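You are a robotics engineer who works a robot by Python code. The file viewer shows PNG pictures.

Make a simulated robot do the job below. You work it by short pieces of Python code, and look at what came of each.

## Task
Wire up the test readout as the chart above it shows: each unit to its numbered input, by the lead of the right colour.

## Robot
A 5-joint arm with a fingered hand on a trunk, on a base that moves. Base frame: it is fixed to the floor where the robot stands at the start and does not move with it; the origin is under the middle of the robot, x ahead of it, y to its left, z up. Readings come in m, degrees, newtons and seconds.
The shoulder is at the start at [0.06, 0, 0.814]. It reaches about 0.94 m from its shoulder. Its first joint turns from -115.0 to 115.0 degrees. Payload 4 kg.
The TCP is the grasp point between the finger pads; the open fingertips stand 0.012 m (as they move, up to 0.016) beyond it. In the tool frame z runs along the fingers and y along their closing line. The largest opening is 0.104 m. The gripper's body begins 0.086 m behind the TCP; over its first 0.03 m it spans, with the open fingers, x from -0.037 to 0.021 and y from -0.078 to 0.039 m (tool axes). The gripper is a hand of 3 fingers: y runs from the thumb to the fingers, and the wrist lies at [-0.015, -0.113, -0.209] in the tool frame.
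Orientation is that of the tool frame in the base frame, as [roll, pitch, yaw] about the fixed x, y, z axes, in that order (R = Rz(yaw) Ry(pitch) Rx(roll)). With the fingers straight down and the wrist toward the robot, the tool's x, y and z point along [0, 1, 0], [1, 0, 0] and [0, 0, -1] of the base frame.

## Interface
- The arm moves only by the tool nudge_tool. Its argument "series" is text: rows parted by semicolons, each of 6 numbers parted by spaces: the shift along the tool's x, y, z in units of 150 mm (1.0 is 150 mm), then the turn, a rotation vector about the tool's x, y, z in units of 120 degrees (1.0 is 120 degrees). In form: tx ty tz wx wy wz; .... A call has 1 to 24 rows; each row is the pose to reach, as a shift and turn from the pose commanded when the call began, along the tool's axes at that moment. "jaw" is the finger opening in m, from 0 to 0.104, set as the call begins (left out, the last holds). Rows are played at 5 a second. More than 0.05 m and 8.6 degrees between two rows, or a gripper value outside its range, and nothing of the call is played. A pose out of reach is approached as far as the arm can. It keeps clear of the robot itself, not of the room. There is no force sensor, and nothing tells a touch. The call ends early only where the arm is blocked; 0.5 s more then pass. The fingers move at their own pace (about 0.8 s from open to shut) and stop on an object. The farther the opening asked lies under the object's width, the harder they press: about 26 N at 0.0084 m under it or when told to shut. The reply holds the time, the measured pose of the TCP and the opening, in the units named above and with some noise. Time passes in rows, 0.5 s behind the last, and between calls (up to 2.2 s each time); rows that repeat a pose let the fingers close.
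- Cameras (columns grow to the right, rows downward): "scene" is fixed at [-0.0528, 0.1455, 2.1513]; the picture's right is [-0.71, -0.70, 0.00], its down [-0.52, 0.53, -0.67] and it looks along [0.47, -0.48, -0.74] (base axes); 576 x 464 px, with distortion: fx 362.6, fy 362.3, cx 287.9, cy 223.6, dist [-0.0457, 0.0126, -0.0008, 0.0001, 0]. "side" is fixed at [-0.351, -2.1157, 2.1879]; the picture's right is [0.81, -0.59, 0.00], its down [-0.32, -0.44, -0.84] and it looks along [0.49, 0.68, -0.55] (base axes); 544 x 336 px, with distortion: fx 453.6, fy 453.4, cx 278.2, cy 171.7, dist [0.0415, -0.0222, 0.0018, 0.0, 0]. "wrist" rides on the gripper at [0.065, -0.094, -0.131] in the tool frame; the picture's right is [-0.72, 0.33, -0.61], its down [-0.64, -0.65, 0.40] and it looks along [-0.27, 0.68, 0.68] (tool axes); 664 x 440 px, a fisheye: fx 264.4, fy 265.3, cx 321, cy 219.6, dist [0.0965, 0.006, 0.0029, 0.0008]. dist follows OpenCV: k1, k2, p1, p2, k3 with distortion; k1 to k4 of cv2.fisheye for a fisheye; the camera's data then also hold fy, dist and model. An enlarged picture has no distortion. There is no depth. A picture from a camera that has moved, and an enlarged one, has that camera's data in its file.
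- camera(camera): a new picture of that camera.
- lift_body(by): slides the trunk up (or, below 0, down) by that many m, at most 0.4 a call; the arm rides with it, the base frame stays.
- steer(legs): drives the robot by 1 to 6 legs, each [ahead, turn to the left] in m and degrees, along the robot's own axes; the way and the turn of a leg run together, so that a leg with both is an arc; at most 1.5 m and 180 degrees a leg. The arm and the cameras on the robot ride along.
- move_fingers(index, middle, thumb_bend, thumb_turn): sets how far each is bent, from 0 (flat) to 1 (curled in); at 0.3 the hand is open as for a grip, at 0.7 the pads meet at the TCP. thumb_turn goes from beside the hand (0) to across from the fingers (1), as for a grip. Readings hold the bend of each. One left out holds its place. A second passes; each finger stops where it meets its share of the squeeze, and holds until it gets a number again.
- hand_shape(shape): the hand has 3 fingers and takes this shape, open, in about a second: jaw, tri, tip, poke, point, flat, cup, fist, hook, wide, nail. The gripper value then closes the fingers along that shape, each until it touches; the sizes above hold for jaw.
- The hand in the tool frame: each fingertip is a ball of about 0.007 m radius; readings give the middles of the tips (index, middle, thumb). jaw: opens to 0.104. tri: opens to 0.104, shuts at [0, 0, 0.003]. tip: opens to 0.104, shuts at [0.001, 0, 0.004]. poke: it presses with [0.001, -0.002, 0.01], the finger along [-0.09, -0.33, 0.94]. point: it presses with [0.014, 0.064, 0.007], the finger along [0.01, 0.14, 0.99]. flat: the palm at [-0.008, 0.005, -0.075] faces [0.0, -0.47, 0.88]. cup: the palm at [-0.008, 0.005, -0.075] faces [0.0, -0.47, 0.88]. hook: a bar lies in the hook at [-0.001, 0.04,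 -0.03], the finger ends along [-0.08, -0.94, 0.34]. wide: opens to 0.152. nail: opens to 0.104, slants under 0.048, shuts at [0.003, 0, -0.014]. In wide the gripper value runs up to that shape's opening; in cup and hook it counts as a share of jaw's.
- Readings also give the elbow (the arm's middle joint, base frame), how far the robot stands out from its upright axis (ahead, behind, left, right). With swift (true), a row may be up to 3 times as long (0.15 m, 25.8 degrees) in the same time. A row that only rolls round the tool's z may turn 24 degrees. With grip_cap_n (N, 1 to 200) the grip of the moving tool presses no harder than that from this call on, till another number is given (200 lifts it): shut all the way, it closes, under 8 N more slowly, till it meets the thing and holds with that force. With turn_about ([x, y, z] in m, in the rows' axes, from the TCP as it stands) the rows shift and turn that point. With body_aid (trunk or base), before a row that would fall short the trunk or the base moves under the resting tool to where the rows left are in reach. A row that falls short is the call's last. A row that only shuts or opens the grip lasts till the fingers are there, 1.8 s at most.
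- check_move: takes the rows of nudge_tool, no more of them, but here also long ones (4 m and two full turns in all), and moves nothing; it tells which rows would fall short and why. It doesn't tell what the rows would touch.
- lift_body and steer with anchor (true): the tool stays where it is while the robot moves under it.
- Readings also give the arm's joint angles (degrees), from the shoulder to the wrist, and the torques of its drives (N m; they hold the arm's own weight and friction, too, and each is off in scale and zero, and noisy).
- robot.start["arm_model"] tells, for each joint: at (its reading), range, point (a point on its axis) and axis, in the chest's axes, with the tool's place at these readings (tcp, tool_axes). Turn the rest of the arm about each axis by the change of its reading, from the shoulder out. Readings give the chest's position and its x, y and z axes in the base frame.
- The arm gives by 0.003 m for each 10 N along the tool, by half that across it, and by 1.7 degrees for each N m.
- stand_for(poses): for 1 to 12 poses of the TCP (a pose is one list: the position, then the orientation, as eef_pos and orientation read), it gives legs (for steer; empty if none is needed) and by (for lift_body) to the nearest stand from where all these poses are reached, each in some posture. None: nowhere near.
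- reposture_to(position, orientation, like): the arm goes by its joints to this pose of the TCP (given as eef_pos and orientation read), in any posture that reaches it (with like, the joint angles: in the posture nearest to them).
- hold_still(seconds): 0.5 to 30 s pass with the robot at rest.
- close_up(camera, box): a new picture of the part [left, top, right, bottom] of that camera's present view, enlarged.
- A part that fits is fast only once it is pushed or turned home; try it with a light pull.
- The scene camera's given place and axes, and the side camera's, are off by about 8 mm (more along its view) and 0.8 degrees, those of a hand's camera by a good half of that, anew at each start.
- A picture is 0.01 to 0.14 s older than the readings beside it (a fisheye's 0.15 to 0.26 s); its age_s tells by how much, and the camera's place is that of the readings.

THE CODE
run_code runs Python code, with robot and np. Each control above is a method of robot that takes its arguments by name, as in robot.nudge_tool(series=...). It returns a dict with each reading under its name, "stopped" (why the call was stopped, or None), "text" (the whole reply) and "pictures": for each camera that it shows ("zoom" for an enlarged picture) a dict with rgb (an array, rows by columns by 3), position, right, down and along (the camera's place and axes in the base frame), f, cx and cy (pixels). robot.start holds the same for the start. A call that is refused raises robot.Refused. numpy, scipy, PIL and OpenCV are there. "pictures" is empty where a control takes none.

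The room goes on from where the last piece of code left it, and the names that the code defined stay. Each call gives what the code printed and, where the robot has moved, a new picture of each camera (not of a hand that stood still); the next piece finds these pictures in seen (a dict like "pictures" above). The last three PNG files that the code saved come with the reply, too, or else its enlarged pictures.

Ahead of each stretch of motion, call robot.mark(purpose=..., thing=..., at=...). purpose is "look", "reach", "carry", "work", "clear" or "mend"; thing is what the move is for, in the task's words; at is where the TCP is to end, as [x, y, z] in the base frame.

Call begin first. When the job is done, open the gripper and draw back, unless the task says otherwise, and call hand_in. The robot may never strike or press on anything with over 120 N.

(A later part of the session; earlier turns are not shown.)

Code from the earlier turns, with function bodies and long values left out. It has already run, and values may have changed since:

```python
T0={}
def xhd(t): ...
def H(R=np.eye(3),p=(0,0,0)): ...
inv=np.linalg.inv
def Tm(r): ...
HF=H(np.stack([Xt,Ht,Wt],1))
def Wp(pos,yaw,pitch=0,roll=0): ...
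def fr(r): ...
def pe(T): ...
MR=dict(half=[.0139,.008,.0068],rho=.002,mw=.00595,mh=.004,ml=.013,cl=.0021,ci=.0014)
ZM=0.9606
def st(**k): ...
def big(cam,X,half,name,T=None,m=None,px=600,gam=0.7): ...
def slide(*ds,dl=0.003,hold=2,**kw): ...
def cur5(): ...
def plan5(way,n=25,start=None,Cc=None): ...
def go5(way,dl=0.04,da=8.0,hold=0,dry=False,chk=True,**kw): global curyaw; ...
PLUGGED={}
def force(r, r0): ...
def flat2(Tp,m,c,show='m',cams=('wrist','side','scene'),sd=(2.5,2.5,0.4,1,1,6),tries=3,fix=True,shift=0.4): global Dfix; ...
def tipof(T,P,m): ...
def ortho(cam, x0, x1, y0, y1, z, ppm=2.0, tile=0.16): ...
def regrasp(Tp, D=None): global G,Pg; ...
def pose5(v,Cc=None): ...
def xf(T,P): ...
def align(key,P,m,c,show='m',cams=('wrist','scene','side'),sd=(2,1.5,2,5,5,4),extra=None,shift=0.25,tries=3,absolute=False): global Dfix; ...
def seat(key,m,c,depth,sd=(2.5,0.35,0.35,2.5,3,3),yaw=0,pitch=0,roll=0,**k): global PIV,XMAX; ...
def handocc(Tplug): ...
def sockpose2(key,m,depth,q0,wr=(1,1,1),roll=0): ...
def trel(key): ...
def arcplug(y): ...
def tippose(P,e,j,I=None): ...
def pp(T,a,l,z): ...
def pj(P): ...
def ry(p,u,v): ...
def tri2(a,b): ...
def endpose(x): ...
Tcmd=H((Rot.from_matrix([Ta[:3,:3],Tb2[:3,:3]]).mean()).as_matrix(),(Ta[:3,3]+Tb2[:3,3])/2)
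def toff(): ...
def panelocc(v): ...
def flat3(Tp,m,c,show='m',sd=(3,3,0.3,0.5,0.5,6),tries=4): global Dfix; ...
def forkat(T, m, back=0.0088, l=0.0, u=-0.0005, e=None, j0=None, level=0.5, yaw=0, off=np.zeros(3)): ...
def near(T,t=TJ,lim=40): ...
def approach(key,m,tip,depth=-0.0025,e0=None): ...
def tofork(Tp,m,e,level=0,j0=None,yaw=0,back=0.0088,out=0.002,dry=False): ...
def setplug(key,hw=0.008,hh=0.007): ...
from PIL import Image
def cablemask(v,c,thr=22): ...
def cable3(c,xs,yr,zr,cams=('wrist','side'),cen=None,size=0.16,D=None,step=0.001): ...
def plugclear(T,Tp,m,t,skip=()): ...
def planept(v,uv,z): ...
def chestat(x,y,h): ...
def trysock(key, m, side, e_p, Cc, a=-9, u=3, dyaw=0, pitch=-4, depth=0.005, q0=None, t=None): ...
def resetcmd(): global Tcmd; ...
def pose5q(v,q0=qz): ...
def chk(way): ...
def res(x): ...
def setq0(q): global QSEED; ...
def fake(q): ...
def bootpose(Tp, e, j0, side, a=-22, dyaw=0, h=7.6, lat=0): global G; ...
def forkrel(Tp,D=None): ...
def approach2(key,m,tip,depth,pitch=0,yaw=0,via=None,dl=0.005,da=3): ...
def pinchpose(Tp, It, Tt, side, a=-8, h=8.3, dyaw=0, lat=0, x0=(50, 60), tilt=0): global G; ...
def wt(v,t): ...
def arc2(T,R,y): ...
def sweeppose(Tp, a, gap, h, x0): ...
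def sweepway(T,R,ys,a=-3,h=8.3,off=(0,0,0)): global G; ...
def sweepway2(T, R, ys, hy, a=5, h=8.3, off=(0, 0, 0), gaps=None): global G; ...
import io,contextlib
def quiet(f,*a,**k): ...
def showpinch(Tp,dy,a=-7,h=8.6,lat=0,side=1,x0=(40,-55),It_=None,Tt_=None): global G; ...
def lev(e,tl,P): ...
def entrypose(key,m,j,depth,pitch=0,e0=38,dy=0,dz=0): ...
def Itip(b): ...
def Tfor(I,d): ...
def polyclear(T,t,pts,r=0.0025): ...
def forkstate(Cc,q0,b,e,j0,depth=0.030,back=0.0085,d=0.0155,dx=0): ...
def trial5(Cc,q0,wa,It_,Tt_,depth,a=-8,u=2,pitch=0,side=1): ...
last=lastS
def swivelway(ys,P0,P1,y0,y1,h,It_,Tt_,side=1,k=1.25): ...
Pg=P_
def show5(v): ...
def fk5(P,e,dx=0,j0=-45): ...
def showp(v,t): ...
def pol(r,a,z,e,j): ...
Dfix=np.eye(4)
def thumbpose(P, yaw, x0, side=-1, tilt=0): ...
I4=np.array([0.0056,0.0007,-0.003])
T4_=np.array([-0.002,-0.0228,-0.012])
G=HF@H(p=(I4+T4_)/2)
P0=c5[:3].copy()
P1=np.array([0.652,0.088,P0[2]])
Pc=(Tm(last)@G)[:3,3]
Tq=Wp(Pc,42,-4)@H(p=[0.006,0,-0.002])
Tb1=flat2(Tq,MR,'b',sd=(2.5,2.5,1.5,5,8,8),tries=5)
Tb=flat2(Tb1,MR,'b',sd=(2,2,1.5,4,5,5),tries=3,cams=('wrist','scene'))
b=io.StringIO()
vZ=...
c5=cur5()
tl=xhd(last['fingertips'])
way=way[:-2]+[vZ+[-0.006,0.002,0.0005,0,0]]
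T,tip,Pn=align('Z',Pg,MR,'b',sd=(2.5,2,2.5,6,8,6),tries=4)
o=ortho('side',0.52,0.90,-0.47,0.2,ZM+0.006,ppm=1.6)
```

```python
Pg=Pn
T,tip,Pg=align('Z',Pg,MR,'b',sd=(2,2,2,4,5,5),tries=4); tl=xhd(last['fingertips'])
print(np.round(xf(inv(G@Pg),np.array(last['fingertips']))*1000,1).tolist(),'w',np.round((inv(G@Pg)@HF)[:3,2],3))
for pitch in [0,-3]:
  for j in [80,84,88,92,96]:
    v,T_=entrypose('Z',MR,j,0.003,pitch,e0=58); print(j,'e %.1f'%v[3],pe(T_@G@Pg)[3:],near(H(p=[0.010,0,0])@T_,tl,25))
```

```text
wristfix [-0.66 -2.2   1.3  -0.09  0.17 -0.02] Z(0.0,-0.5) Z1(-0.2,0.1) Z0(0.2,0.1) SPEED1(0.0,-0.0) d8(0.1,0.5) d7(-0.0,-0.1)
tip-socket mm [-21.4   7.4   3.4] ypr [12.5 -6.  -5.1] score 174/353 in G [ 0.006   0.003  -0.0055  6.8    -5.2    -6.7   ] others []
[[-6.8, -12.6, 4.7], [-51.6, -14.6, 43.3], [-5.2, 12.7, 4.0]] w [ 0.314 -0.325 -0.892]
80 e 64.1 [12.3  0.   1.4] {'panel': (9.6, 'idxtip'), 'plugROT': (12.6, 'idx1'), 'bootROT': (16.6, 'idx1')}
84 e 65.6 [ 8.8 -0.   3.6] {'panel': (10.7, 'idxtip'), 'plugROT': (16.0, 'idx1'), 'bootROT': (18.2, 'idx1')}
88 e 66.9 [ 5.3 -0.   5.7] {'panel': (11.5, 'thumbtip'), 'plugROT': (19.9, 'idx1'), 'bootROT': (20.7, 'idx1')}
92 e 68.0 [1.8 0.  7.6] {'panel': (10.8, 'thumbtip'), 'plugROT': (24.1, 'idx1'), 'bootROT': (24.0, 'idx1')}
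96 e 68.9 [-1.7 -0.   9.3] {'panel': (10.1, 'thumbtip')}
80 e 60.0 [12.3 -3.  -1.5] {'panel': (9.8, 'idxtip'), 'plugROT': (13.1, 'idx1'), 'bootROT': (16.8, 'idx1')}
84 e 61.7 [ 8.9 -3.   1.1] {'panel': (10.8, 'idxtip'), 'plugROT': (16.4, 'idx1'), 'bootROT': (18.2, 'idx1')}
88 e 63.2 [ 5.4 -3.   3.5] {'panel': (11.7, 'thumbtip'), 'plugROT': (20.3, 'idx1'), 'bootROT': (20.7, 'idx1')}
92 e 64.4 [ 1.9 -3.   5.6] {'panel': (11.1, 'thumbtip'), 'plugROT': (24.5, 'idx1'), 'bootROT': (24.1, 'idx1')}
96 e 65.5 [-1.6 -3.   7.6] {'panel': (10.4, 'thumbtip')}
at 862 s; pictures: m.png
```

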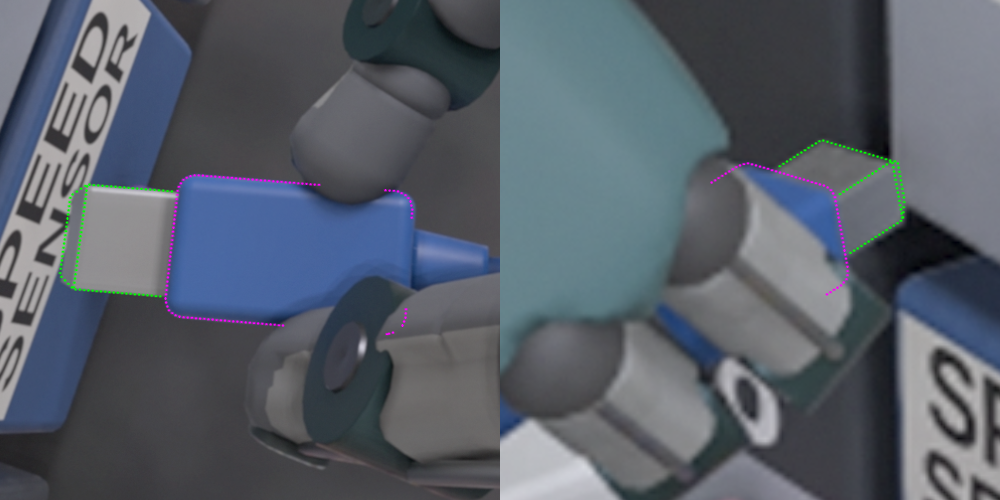

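```python
off=tipof(Tcmd,Pg,MR)-T0['Z']-tip; print(off)
v,T_=entrypose('Z',MR,88,-0.003+off[0],-4,e0=60,dy=off[1],dz=off[2]); print(v,pe(T_@G@Pg))
robot.mark(purpose="carry",thing="blue lead, left plug to the Z SCALE",at=list(np.round(T_[:3,3],4)))
quiet(go5,[v+[-0.006,0,0,-0.7,-1],v],dl=0.005,da=3,chk=False,hold=1); fr(last)
T,tip,Pg=align('Z',Pg,MR,'b',sd=(2,2,2,4,5,5),tries=4)
```

```text
[ 0.0011  0.0005 -0.0016]
[ 0.8582 -0.3116  1.1118 61.9694 88.    ] [ 0.864  -0.3078  1.1067  5.2    -4.      2.8   ]
t 864.8 meas-cmd mm [-0.8  1.3  2.4] deg [-0.3  -0.28  0.08] q [26.  42.4 75.4 33.8 87.9] tau [ -0.4  -20.2   -7.61  -0.75   0.05] chest z 1.2145
864.8 [0.74, 1.0, 0.68, 1.0] 0.0109 [[6.3, -1.9, -3.2], [-9.6, 29.1, -51.1], [-5.0, -23.4, -10.3]] None
wristfix [ 0.07 -0.28  1.49 -0.13 -0.09 -0.1 ] Z(-0.0,-0.7) Z0(0.3,0.0) Z1(-0.1,0.3) ROT1(0.1,0.0)
tip-socket mm [-4.   0.7  1. ] ypr [ 5.5 -3.8  3.7] score 152/383 in G [ 0.0046  0.0019 -0.0065  7.     -4.6    -5.3   ] others []
at 865 s; pictures: scene, wrist, side, m.png
```

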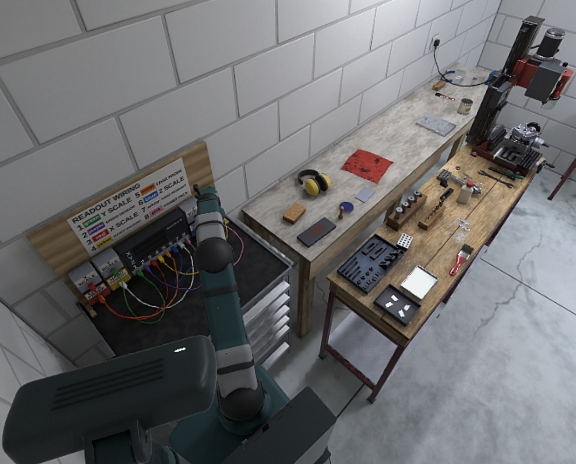

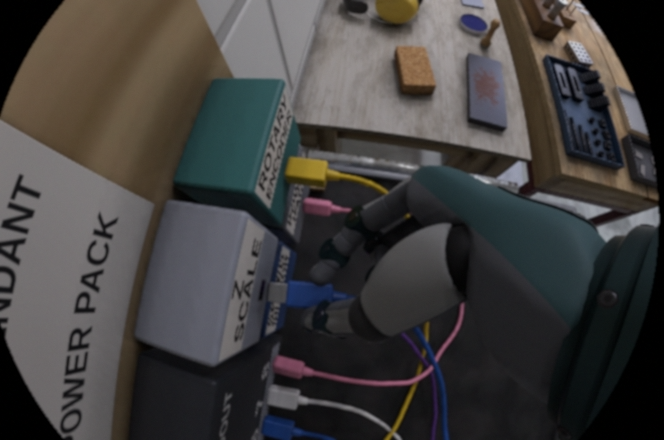

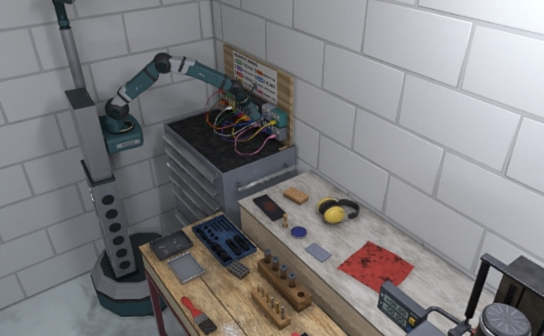

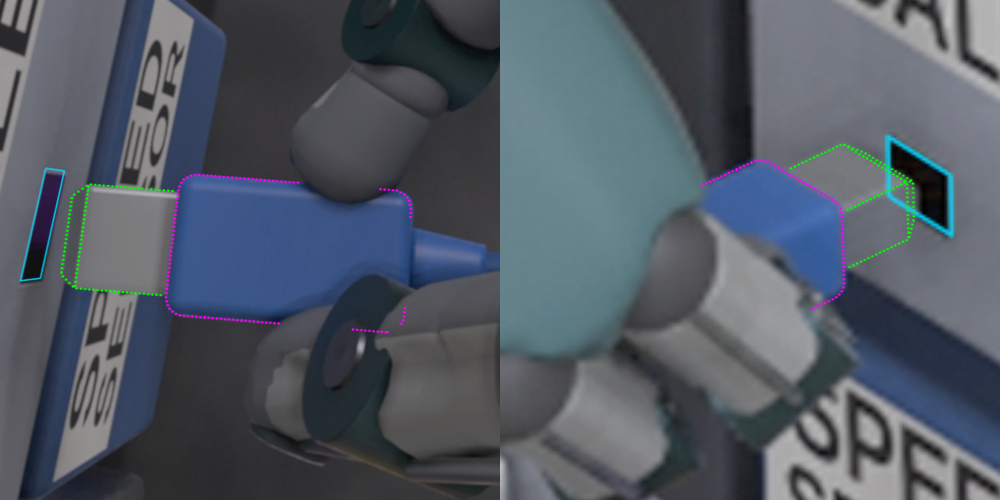

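```python
rfree=last
robot.mark(purpose="work",thing="blue lead into the Z SCALE",at=list(np.round(Tcmd[:3,3]+[0.025,0.002,0],4)))
slide([0.002,-0.0007,-0.0011],[0.0065,0,0],dl=0.002,hold=1); fr(last); print('F',force(last,rfree))
T,tip,P_=align('Z',Pg,MR,'b',sd=(2.5,1.5,2,4,5,5),tries=4)
```

```text
t 866.6 meas-cmd mm [-1.   1.   1.4] deg [ 0.2  -0.1   0.27] q [25.7 44.  72.7 35.3 88.2] tau [ -1.57 -20.66  -8.1   -0.96   0.07] chest z 1.2145
866.6 [0.74, 1.0, 0.68, 1.0] 0.011 [[5.6, -0.7, -4.3], [-9.6, 29.1, -51.1], [-6.0, -21.8, -11.4]] None
F [-1.5 -1.  -0.5]
no panel features seen
tip-socket mm [ 1.6  1.3 -0.8] ypr [ 7.2 -2.9 -0.9] score 113/337 in G [  0.0021   0.0027  -0.0046   8.3     -3.7    -10.6   ] others [(113, [1.5, 1.3, -1.0], [7.1, -1.7, -1.2])]
at 867 s; pictures: scene, wrist, side, m.png
```

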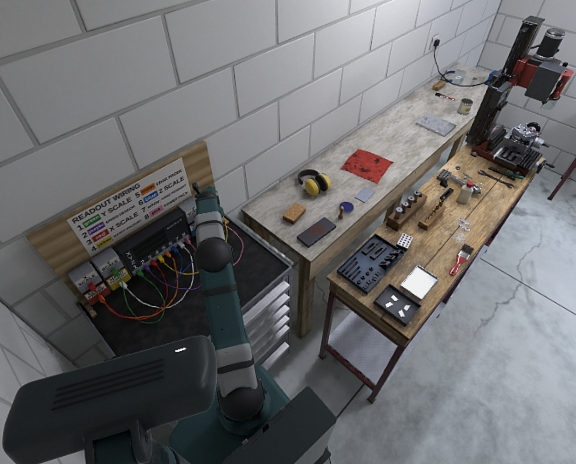

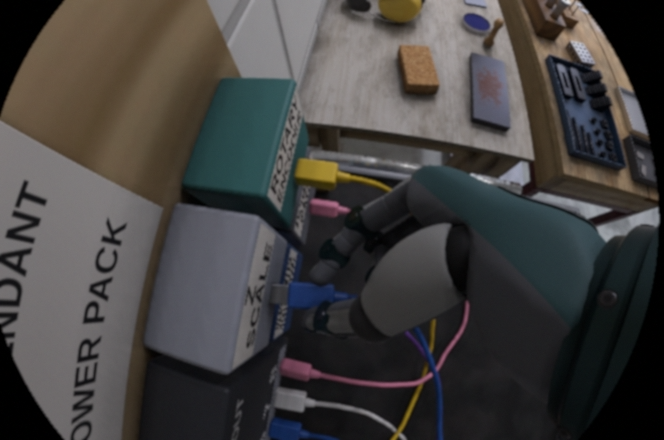

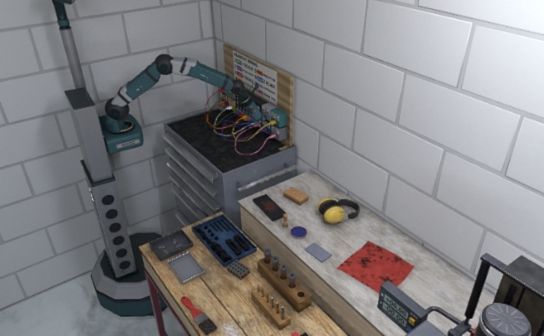

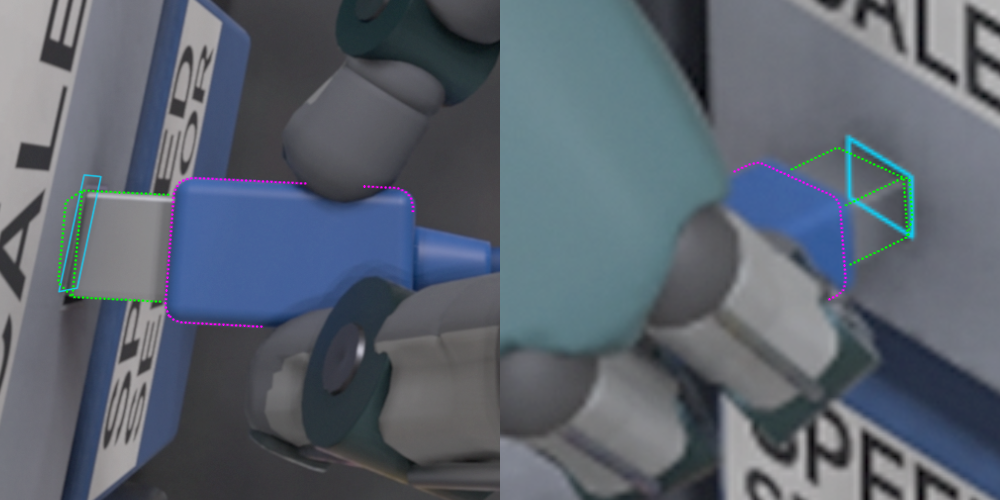

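```python
slide([0.003,0.001,0.0004],[0.004,0.003,0.001],dl=0.002,hold=1); fr(last); print('F',force(last,rfree))
T,tip,P_=seat('Z',MR,'b',0.006,yaw=2,pitch=-1,roll=0,sd=(3,0.5,0.4,4,3,3),cams=('wrist','side','scene'),tries=4); trel('Z')
```

```text
t 868.2 meas-cmd mm [-5.3  1.3  3.5] deg [ 0.18 -0.32  0.02] q [25.1 44.3 71.9 35.6 88.8] tau [ -4.52 -21.03  -8.97  -1.81   0.22] chest z 1.2143
868.2 [0.74, 1.0, 0.69, 1.0] 0.0111 [[7.5, 0.4, -2.5], [-9.6, 29.1, -51.1], [-2.8, -22.5, -10.3]] None
F [-8.  -2.2  0.3]
no panel features seen
tip-socket mm [6.8 0.9 0.1] ypr [ 2.6 -2.  -0.6] score 83/219 in G [  0.0044  -0.0001  -0.0062   3.8     -3.3    -10.1   ] others []
 tips in plug frame [[-4.5, -13.0, 4.7], [-50.6, -17.0, 41.3], [-3.0, 13.2, 6.8]] (np.float64(15.2), 'thumbtip', 0)
tips rel. socket [[-24.2, -13.4, 3.9], [-71.3, -19.1, 39.0], [-23.9, 12.8, 5.7]]
at 868 s; pictures: scene, wrist, side, m.png
```

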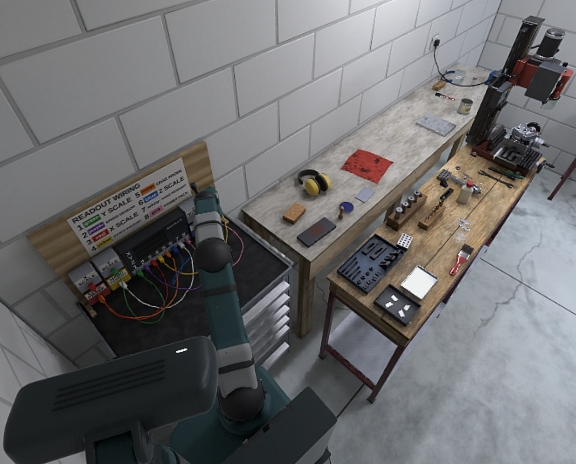

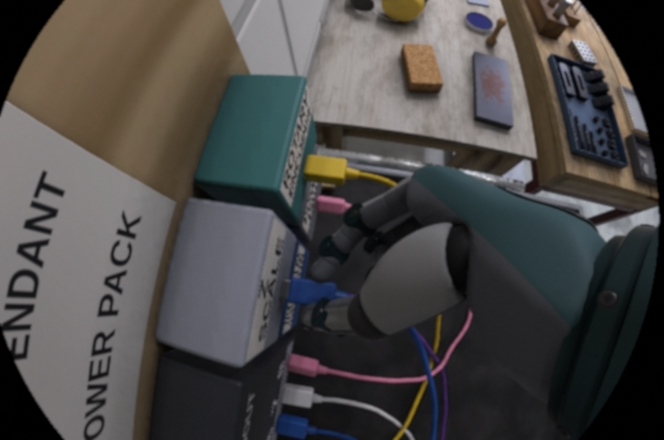

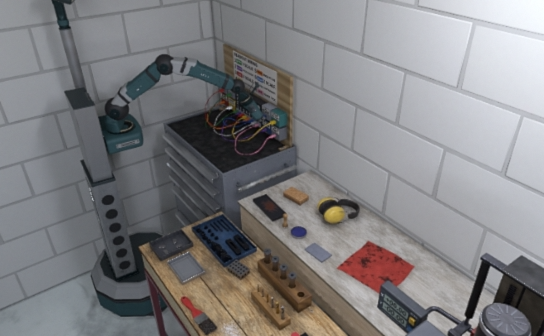

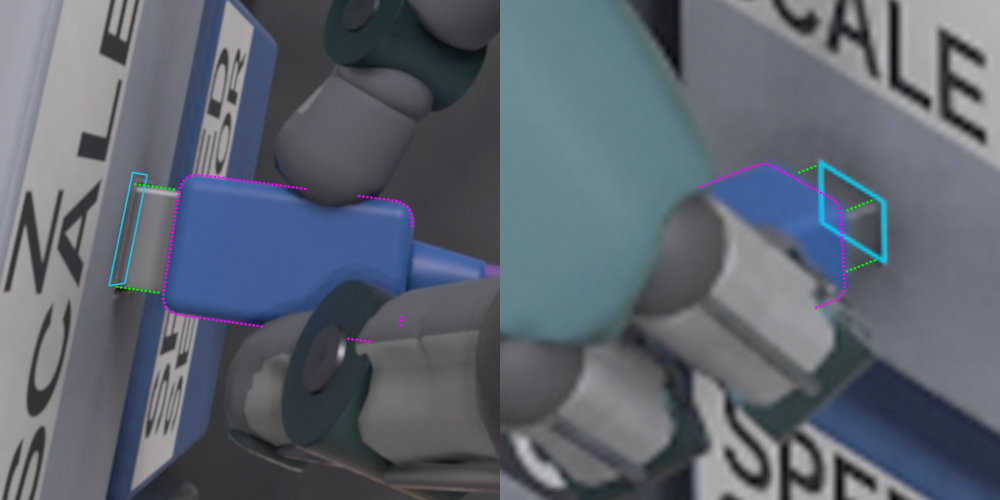

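```python
slide([0.007,0.0012,0.0003],dl=0.002,hold=1); fr(last); print('F',force(last,rfree))
T,tip,P_=seat('Z',MR,'b',0.010,yaw=1,pitch=-1,roll=0,sd=(3,0.5,0.4,3,3,3),cams=('wrist','side','scene'),tries=4); trel('Z')
```

```text
t 869.4 meas-cmd mm [-4.8  2.   2.6] deg [ 0.41 -0.45  0.16] q [24.8 45.3 70.3 36.4 89. ] tau [ -5.34 -21.07 -10.27  -2.1    0.26] chest z 1.2143
869.4 [0.74, 1.0, 0.69, 1.0] 0.011 [[8.2, -0.1, -4.2], [-9.6, 29.1, -51.1], [-2.1, -23.1, -11.4]] None
F [-9.5 -2.7 -0.7]
no panel features seen
tip-socket mm [11.9  0.8  0. ] ypr [-0.5  0.5 -0.3] score 50/170 in G [ 0.0019 -0.0004 -0.0046  0.1    -1.2    -9.9   ] others [(50, [11.9, 0.8, 0.1], [-0.5, 0.0, -0.3]), (50, [11.9, 0.8, 0.1], [-0.5, 0.0, -0.3]), (50, [12.0, 0.8, 0.1], [-0.5, -0.2, -0.2])]
 tips in plug frame [[-1.5, -12.1, 4.8], [-49.0, -19.1, 37.4], [-1.2, 14.1, 6.3]] (np.float64(7.4), 'thumbtip', 0)
tips rel. socket [[-16.6, -11.1, 5.1], [-63.8, -17.5, 38.2], [-16.0, 15.1, 6.5]]
at 870 s; pictures: scene, wrist, side, m.png
```

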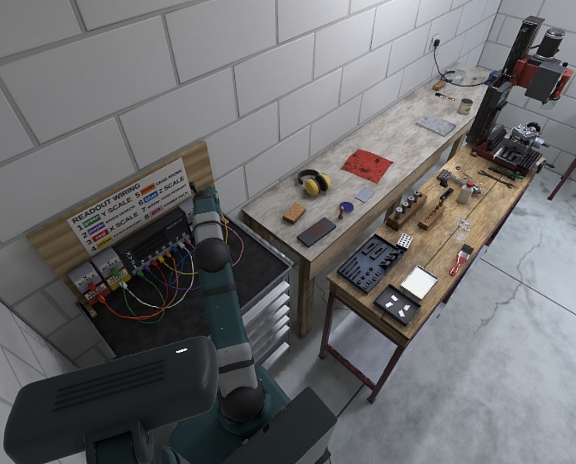

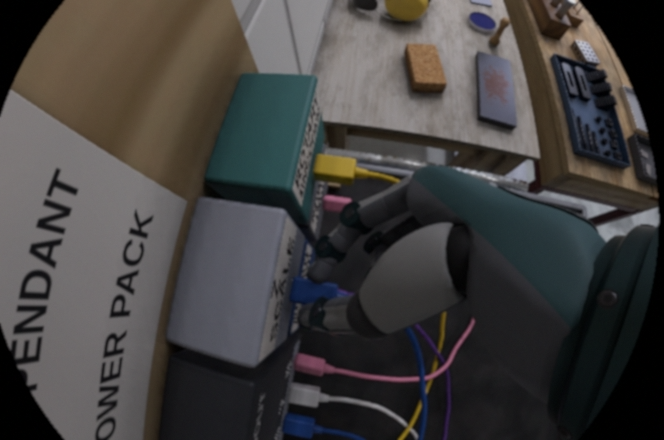

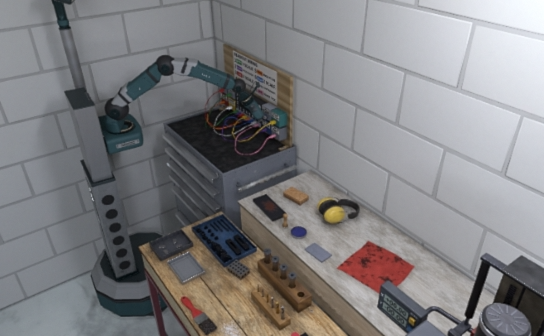

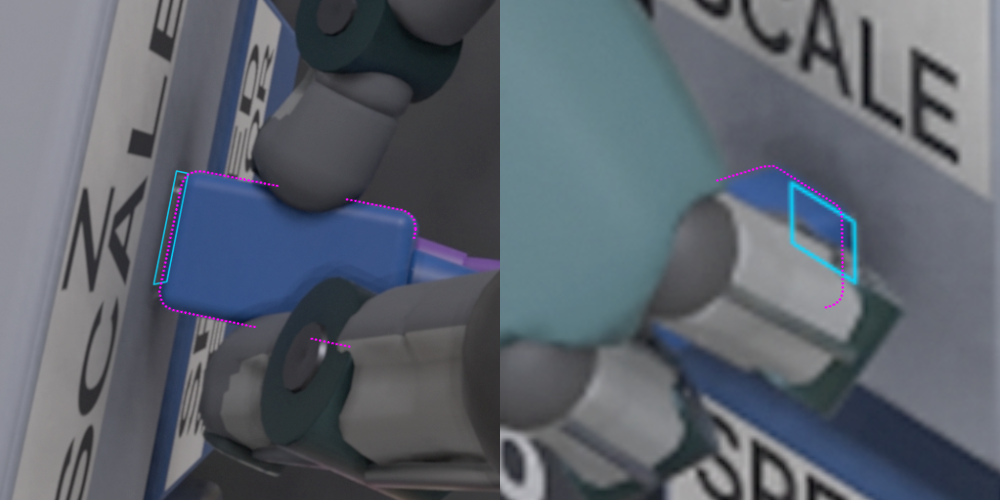

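```python
slide([0.0038,0,0],dl=0.002,hold=1); fr(last); print('F',force(last,rfree))
T,tip,P_=seat('Z',MR,'b',0.0128,yaw=0,pitch=0,roll=0,sd=(2,0.5,0.4,3,3,3),cams=('wrist','side','scene'),tries=4); trel('Z')
q=big('wrist',T0['Z']+[-0.008,0,0],0.022,'b1',px=800,gam=0.55)
```

```text
t 870.4 meas-cmd mm [-5.8  1.2  3.5] deg [ 0.43 -0.23  0.51] q [24.7 45.7 69.5 36.8 89.1] tau [ -6.97 -21.77 -11.07  -2.67   0.34] chest z 1.2145
870.4 [0.74, 1.0, 0.69, 1.0] 0.0109 [[7.8, -0.7, -4.5], [-9.6, 29.1, -51.1], [-2.1, -23.1, -11.4]] None
F [-13.   -3.4  -1. ]
no panel features seen
tip-socket mm [13.6 -0.4 -0.2] ypr [0.2 1.  0.2] score 53/173 in G [ 0.0009 -0.0013 -0.0054  0.5    -1.     -9.4   ] others []
 tips in plug frame [[-0.7, -10.5, 5.9], [-48.2, -17.7, 38.3], [-0.1, 14.9, 7.0]] (np.float64(4.7), 'thumbtip', 0)
tips rel. socket [[-13.9, -11.0, 6.1], [-60.8, -18.6, 39.3], [-13.4, 14.3, 7.4]]
at 870 s; pictures: scene, wrist, side, m.png, b1.png
```

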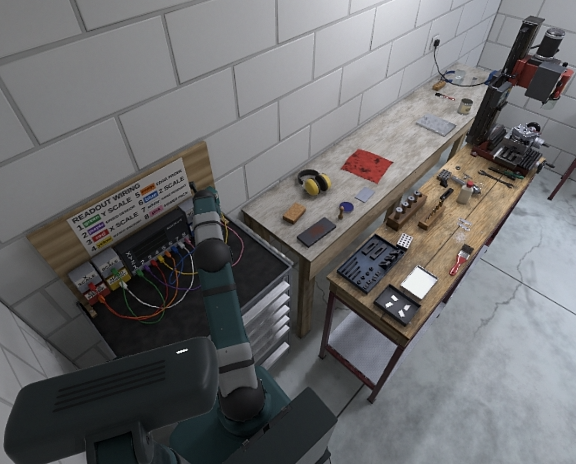

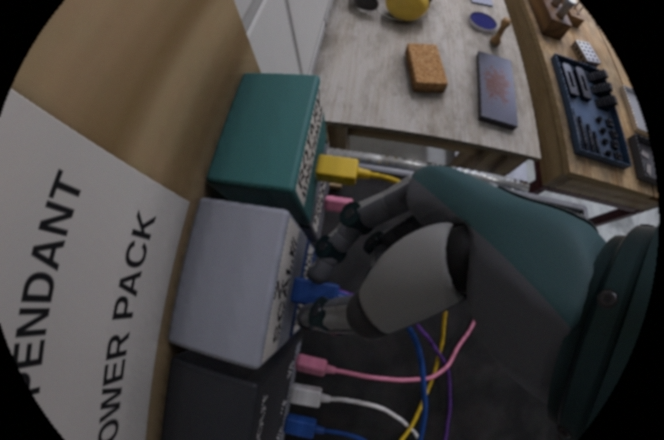

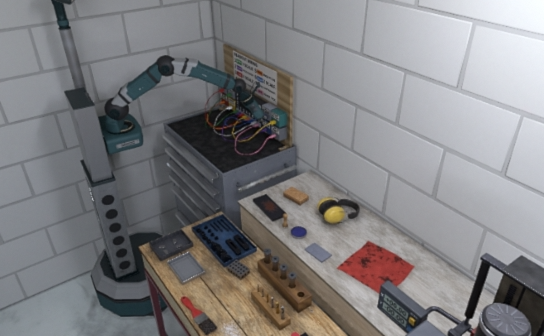

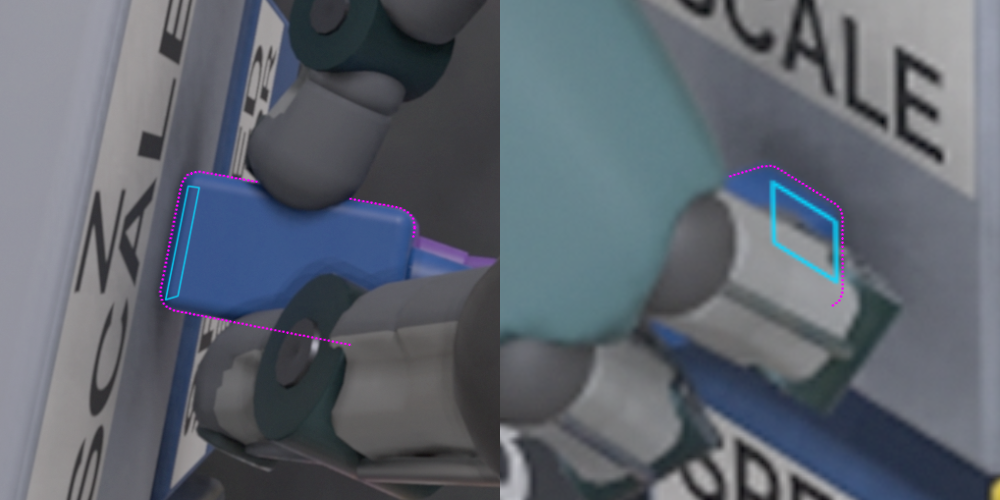

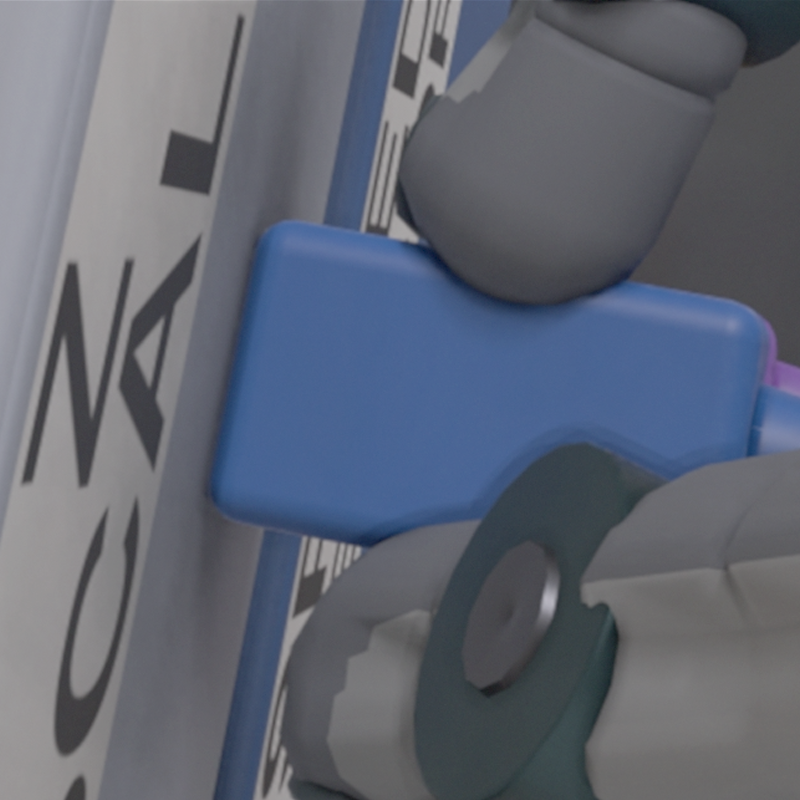

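```python
slide([-0.0075,-0.0008,0],dl=0.003,hold=1); fr(last); print('F',force(last,rfree))
T,tip,P_=seat('Z',MR,'b',0.013,yaw=0,pitch=0,roll=0,sd=(2,0.5,0.4,3,3,3),cams=('wrist','side','scene'),tries=4); trel('Z')
```

```text
t 871.2 meas-cmd mm [-0.5  1.8  1.4] deg [ 0.18 -0.32  0.32] q [24.9 45.1 70.7 36.  88.9] tau [ -1.09 -20.2   -8.42  -0.89   0.07] chest z 1.2143
871.2 [0.74, 1.0, 0.69, 1.0] 0.0109 [[8.9, 0.3, -3.6], [-9.6, 29.1, -51.1], [-0.6, -22.7, -10.3]] None
F [-0.9 -0.6 -0.7]
no panel features seen
tip-socket mm [12.4  1.   0.1] ypr [-0.9 -1.  -0.3] score 41/158 in G [ 0.0018  0.001  -0.0042 -0.1    -3.     -9.7   ] others []
 tips in plug frame [[-0.6, -14.2, 4.0], [-47.6, -20.8, 38.2], [0.3, 11.5, 5.3]] (np.float64(5.5), 'thumbtip', 0)
tips rel. socket [[-15.4, -12.8, 3.8], [-63.1, -18.4, 37.2], [-14.1, 12.9, 4.9]]
at 872 s; pictures: scene, wrist, side, m.png
```

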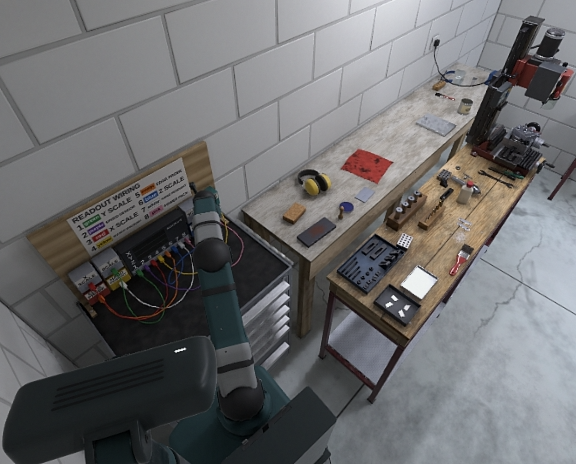

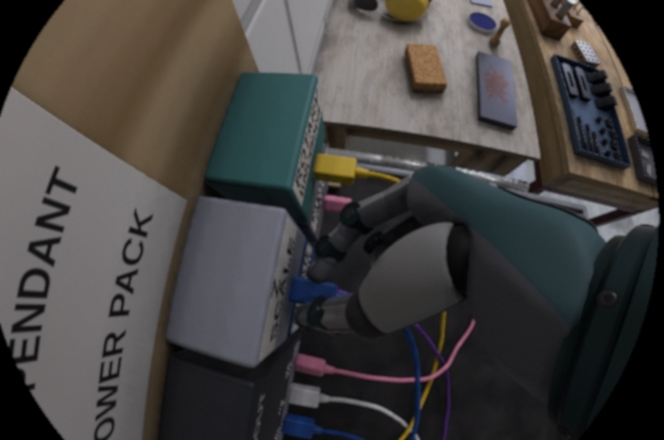

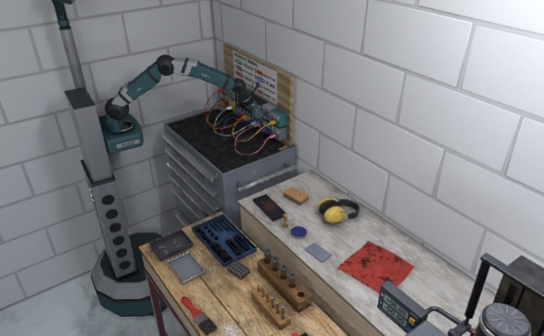

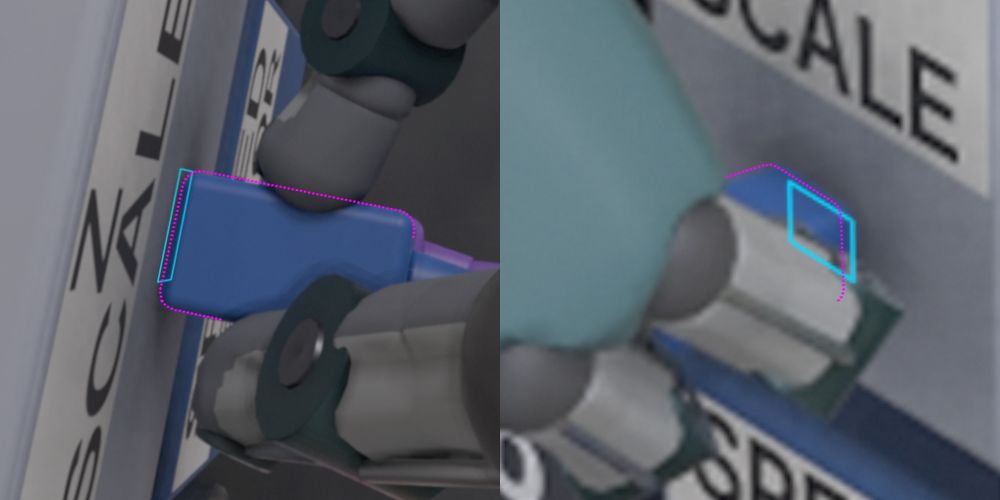

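```python
slide([-0.003,0,0],dl=0.002,hold=1); fr(last); print('F',force(last,rfree))
q=big('wrist',T0['Z']+[-0.008,0,0],0.022,'b1',px=800,gam=0.55)
q=big('side',T0['Z']+[-0.008,0,0],0.022,'b2',px=600,gam=0.55)
```

```text
t 872.2 meas-cmd mm [-0.2  2.2  0.9] deg [ 0.1  -0.28  0.37] q [25.  44.7 71.3 35.7 88.8] tau [  2.24 -20.41  -7.16  -0.14   0.01] chest z 1.2136
872.2 [0.74, 1.0, 0.7, 1.0] 0.011 [[9.1, -0.3, -2.6], [-9.6, 29.1, -51.1], [0.9, -23.4, -10.5]] None
F [ 5.2  1.4 -1.2]
at 872 s; pictures: scene, wrist, side, b1.png, b2.png
```

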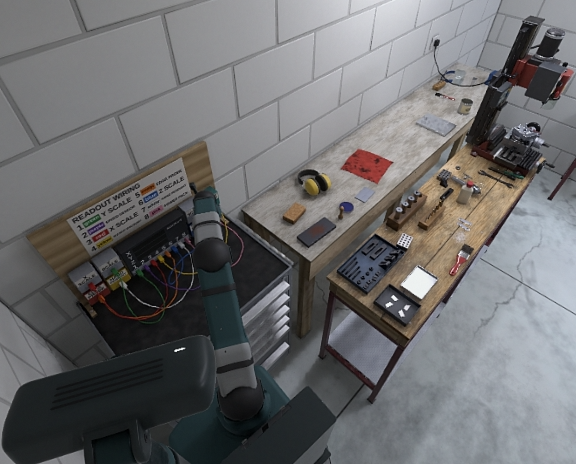

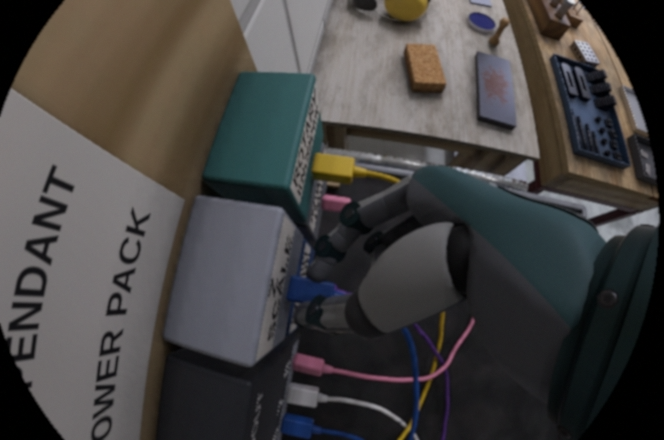

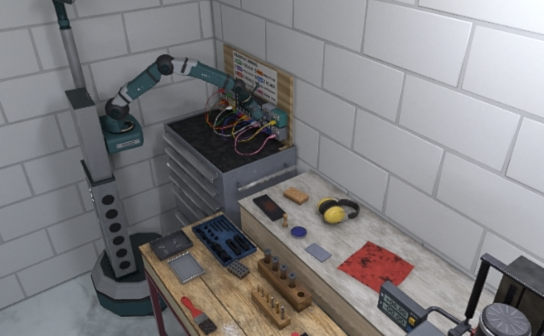

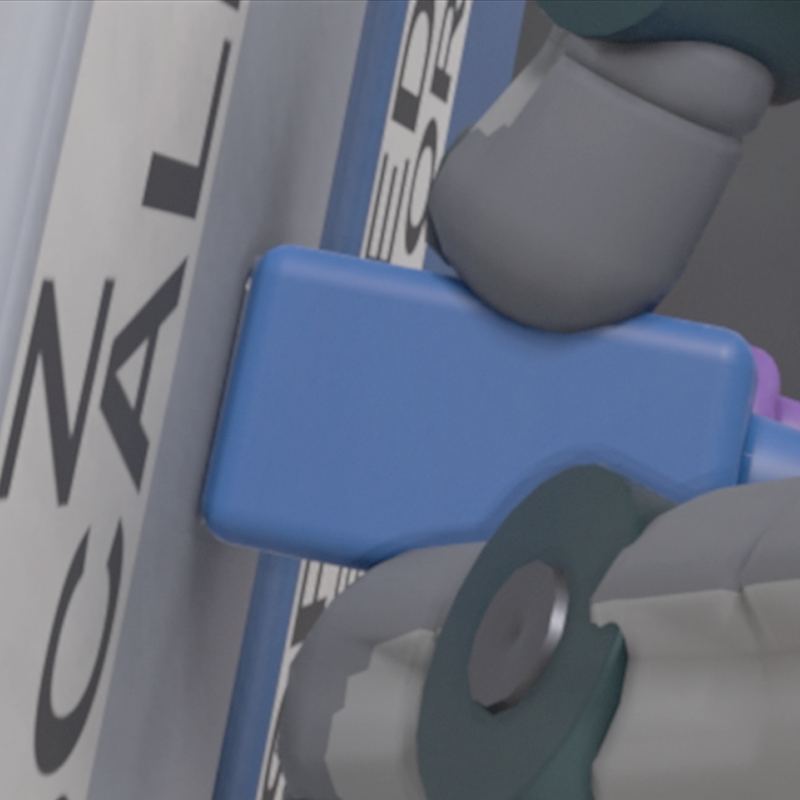

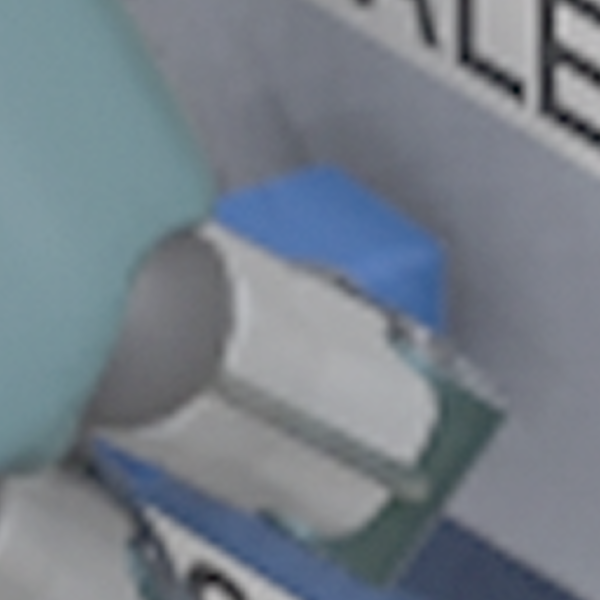

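```python
slide([0.0085,0.0005,0],dl=0.003,hold=1); print('F',force(last,rfree))
robot.mark(purpose="clear",thing="blue lead in the Z SCALE",at=list(np.round(Tcmd[:3,3]+[-0.005,0,0],4)))
slide([-0.0048,-0.0003,0],dl=0.003,hold=0); print('F',force(last,rfree))
st(index=0.70,thumb_bend=0.55); trel('Z')
q=big('wrist',T0['Z']+[-0.008,0,0],0.022,'b1',px=800,gam=0.55)
PLUGGED['Z']='b'
```

```text
t 873.2 meas-cmd mm [-5.7  0.9  2.4] deg [ 0.46 -0.36  0.36] q [24.7 45.6 69.7 36.7 89. ] tau [ -4.34 -22.17 -10.26  -2.22   0.31] chest z 1.2144
F [-8.8 -1.5 -1.4]
t 873.8 meas-cmd mm [-1.2  2.8  3.2] deg [ 0.38 -0.32  0.41] q [24.9 45.  70.7 36.1 88.9] tau [ -1.01 -21.08  -8.77  -1.07   0.11] chest z 1.2149
F [-1.1 -0.3 -1.5]
875.0 [0.7, 1.0, 0.55, 1.0] 0.0233 [[7.1, 2.0, 6.8], [-9.6, 29.1, -51.1], [0.3, -25.6, -16.7]] None
    [ -0.29 -21.13  -7.52  -0.58   0.01]
tips rel. socket [[-12.9, -16.8, -5.8], [-62.6, -19.3, 37.6], [-14.0, 15.8, 11.4]]
at 875 s; pictures: scene, wrist, side, b1.png
```

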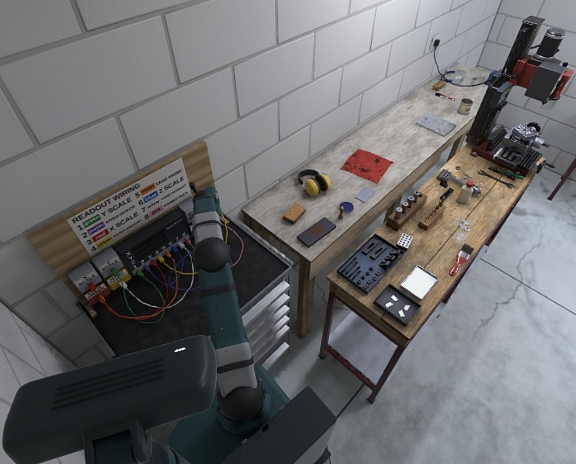

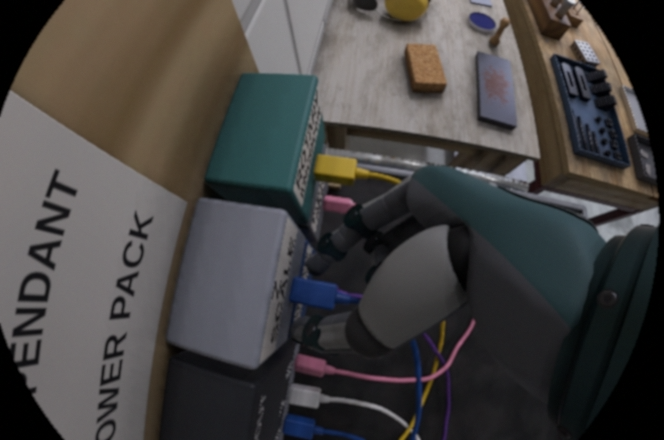

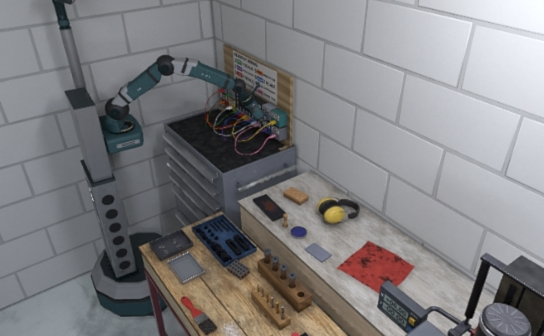

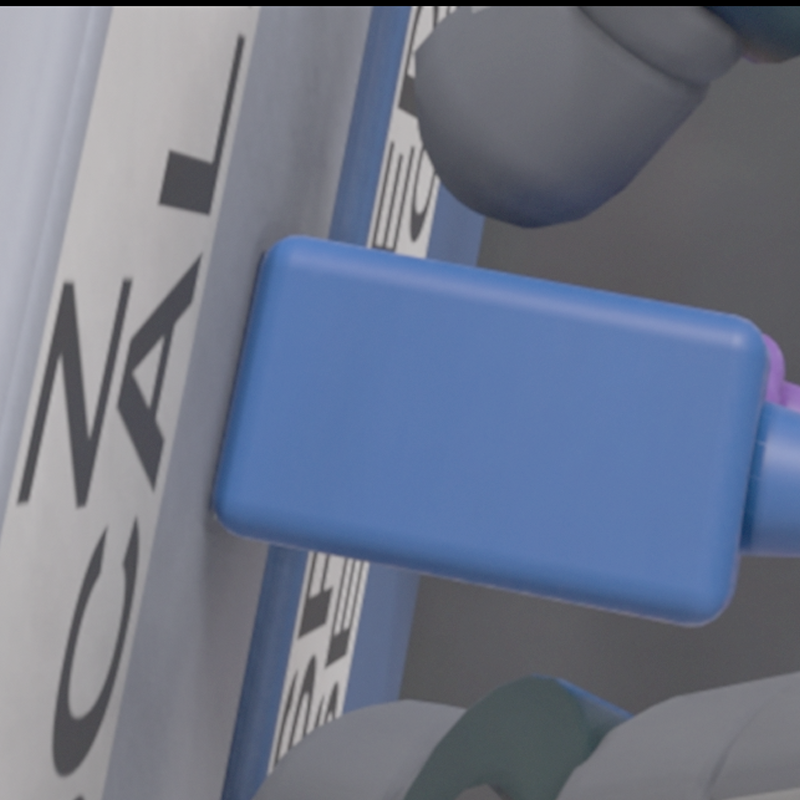

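```python
setplug('Z'); c5=cur5(); tl=xhd(last['fingertips']); print(c5)
way=[c5+[-0.006,-0.001,0.022,0,0],c5+[-0.05,0.012,0.055,0,0],np.array([0.60,-0.20,1.18,58,75])]
chk(way); print(near(np.array(plan5(way)[0]),tl,12))
robot.mark(purpose="clear",thing="blue lead in the Z SCALE",at=list(np.round(pose5(way[-1])[:3,3],4)))
quiet(go5,way,dl=0.035,da=8,chk=False)
a=big('side',np.array([0.87,0.04,1.06]),0.16,'b1',px=1000,gam=0.7); b_=big('side',np.array([0.87,-0.27,1.06]),0.16,'b2',px=1000,gam=0.7)
c_=big('scene',np.array([0.86,-0.13,1.10]),0.36,'b3',px=1200,gam=0.7)
```

```text
[ 0.8777 -0.3077  1.1124 61.9682 88.9005]
[ 32.  -6. 133.  21.  75.] True every row is in reach
fingertips at the last pose, as now bent (base frame): [[0.604, -0.215, 1.173], [0.554, -0.216, 1.216], [0.599, -0.18, 1.185]]
{'panel': (4.5, 'idxtip'), 'plugZ': (-0.5, 'thumbtip'), 'bootZ': (11.4, 'thumbtip')}
t 877.7 meas-cmd mm [-1.5  0.6 -0.1] deg [-0.24 -0.36 -0.02] q [ 31.6  -6.7 134.1  20.3  75.1] tau [-0.16 -6.37 -7.23 -0.59  0.01] chest z 1.2149
at 878 s; pictures: scene, wrist, side, b1.png, b2.png, b3.png
```

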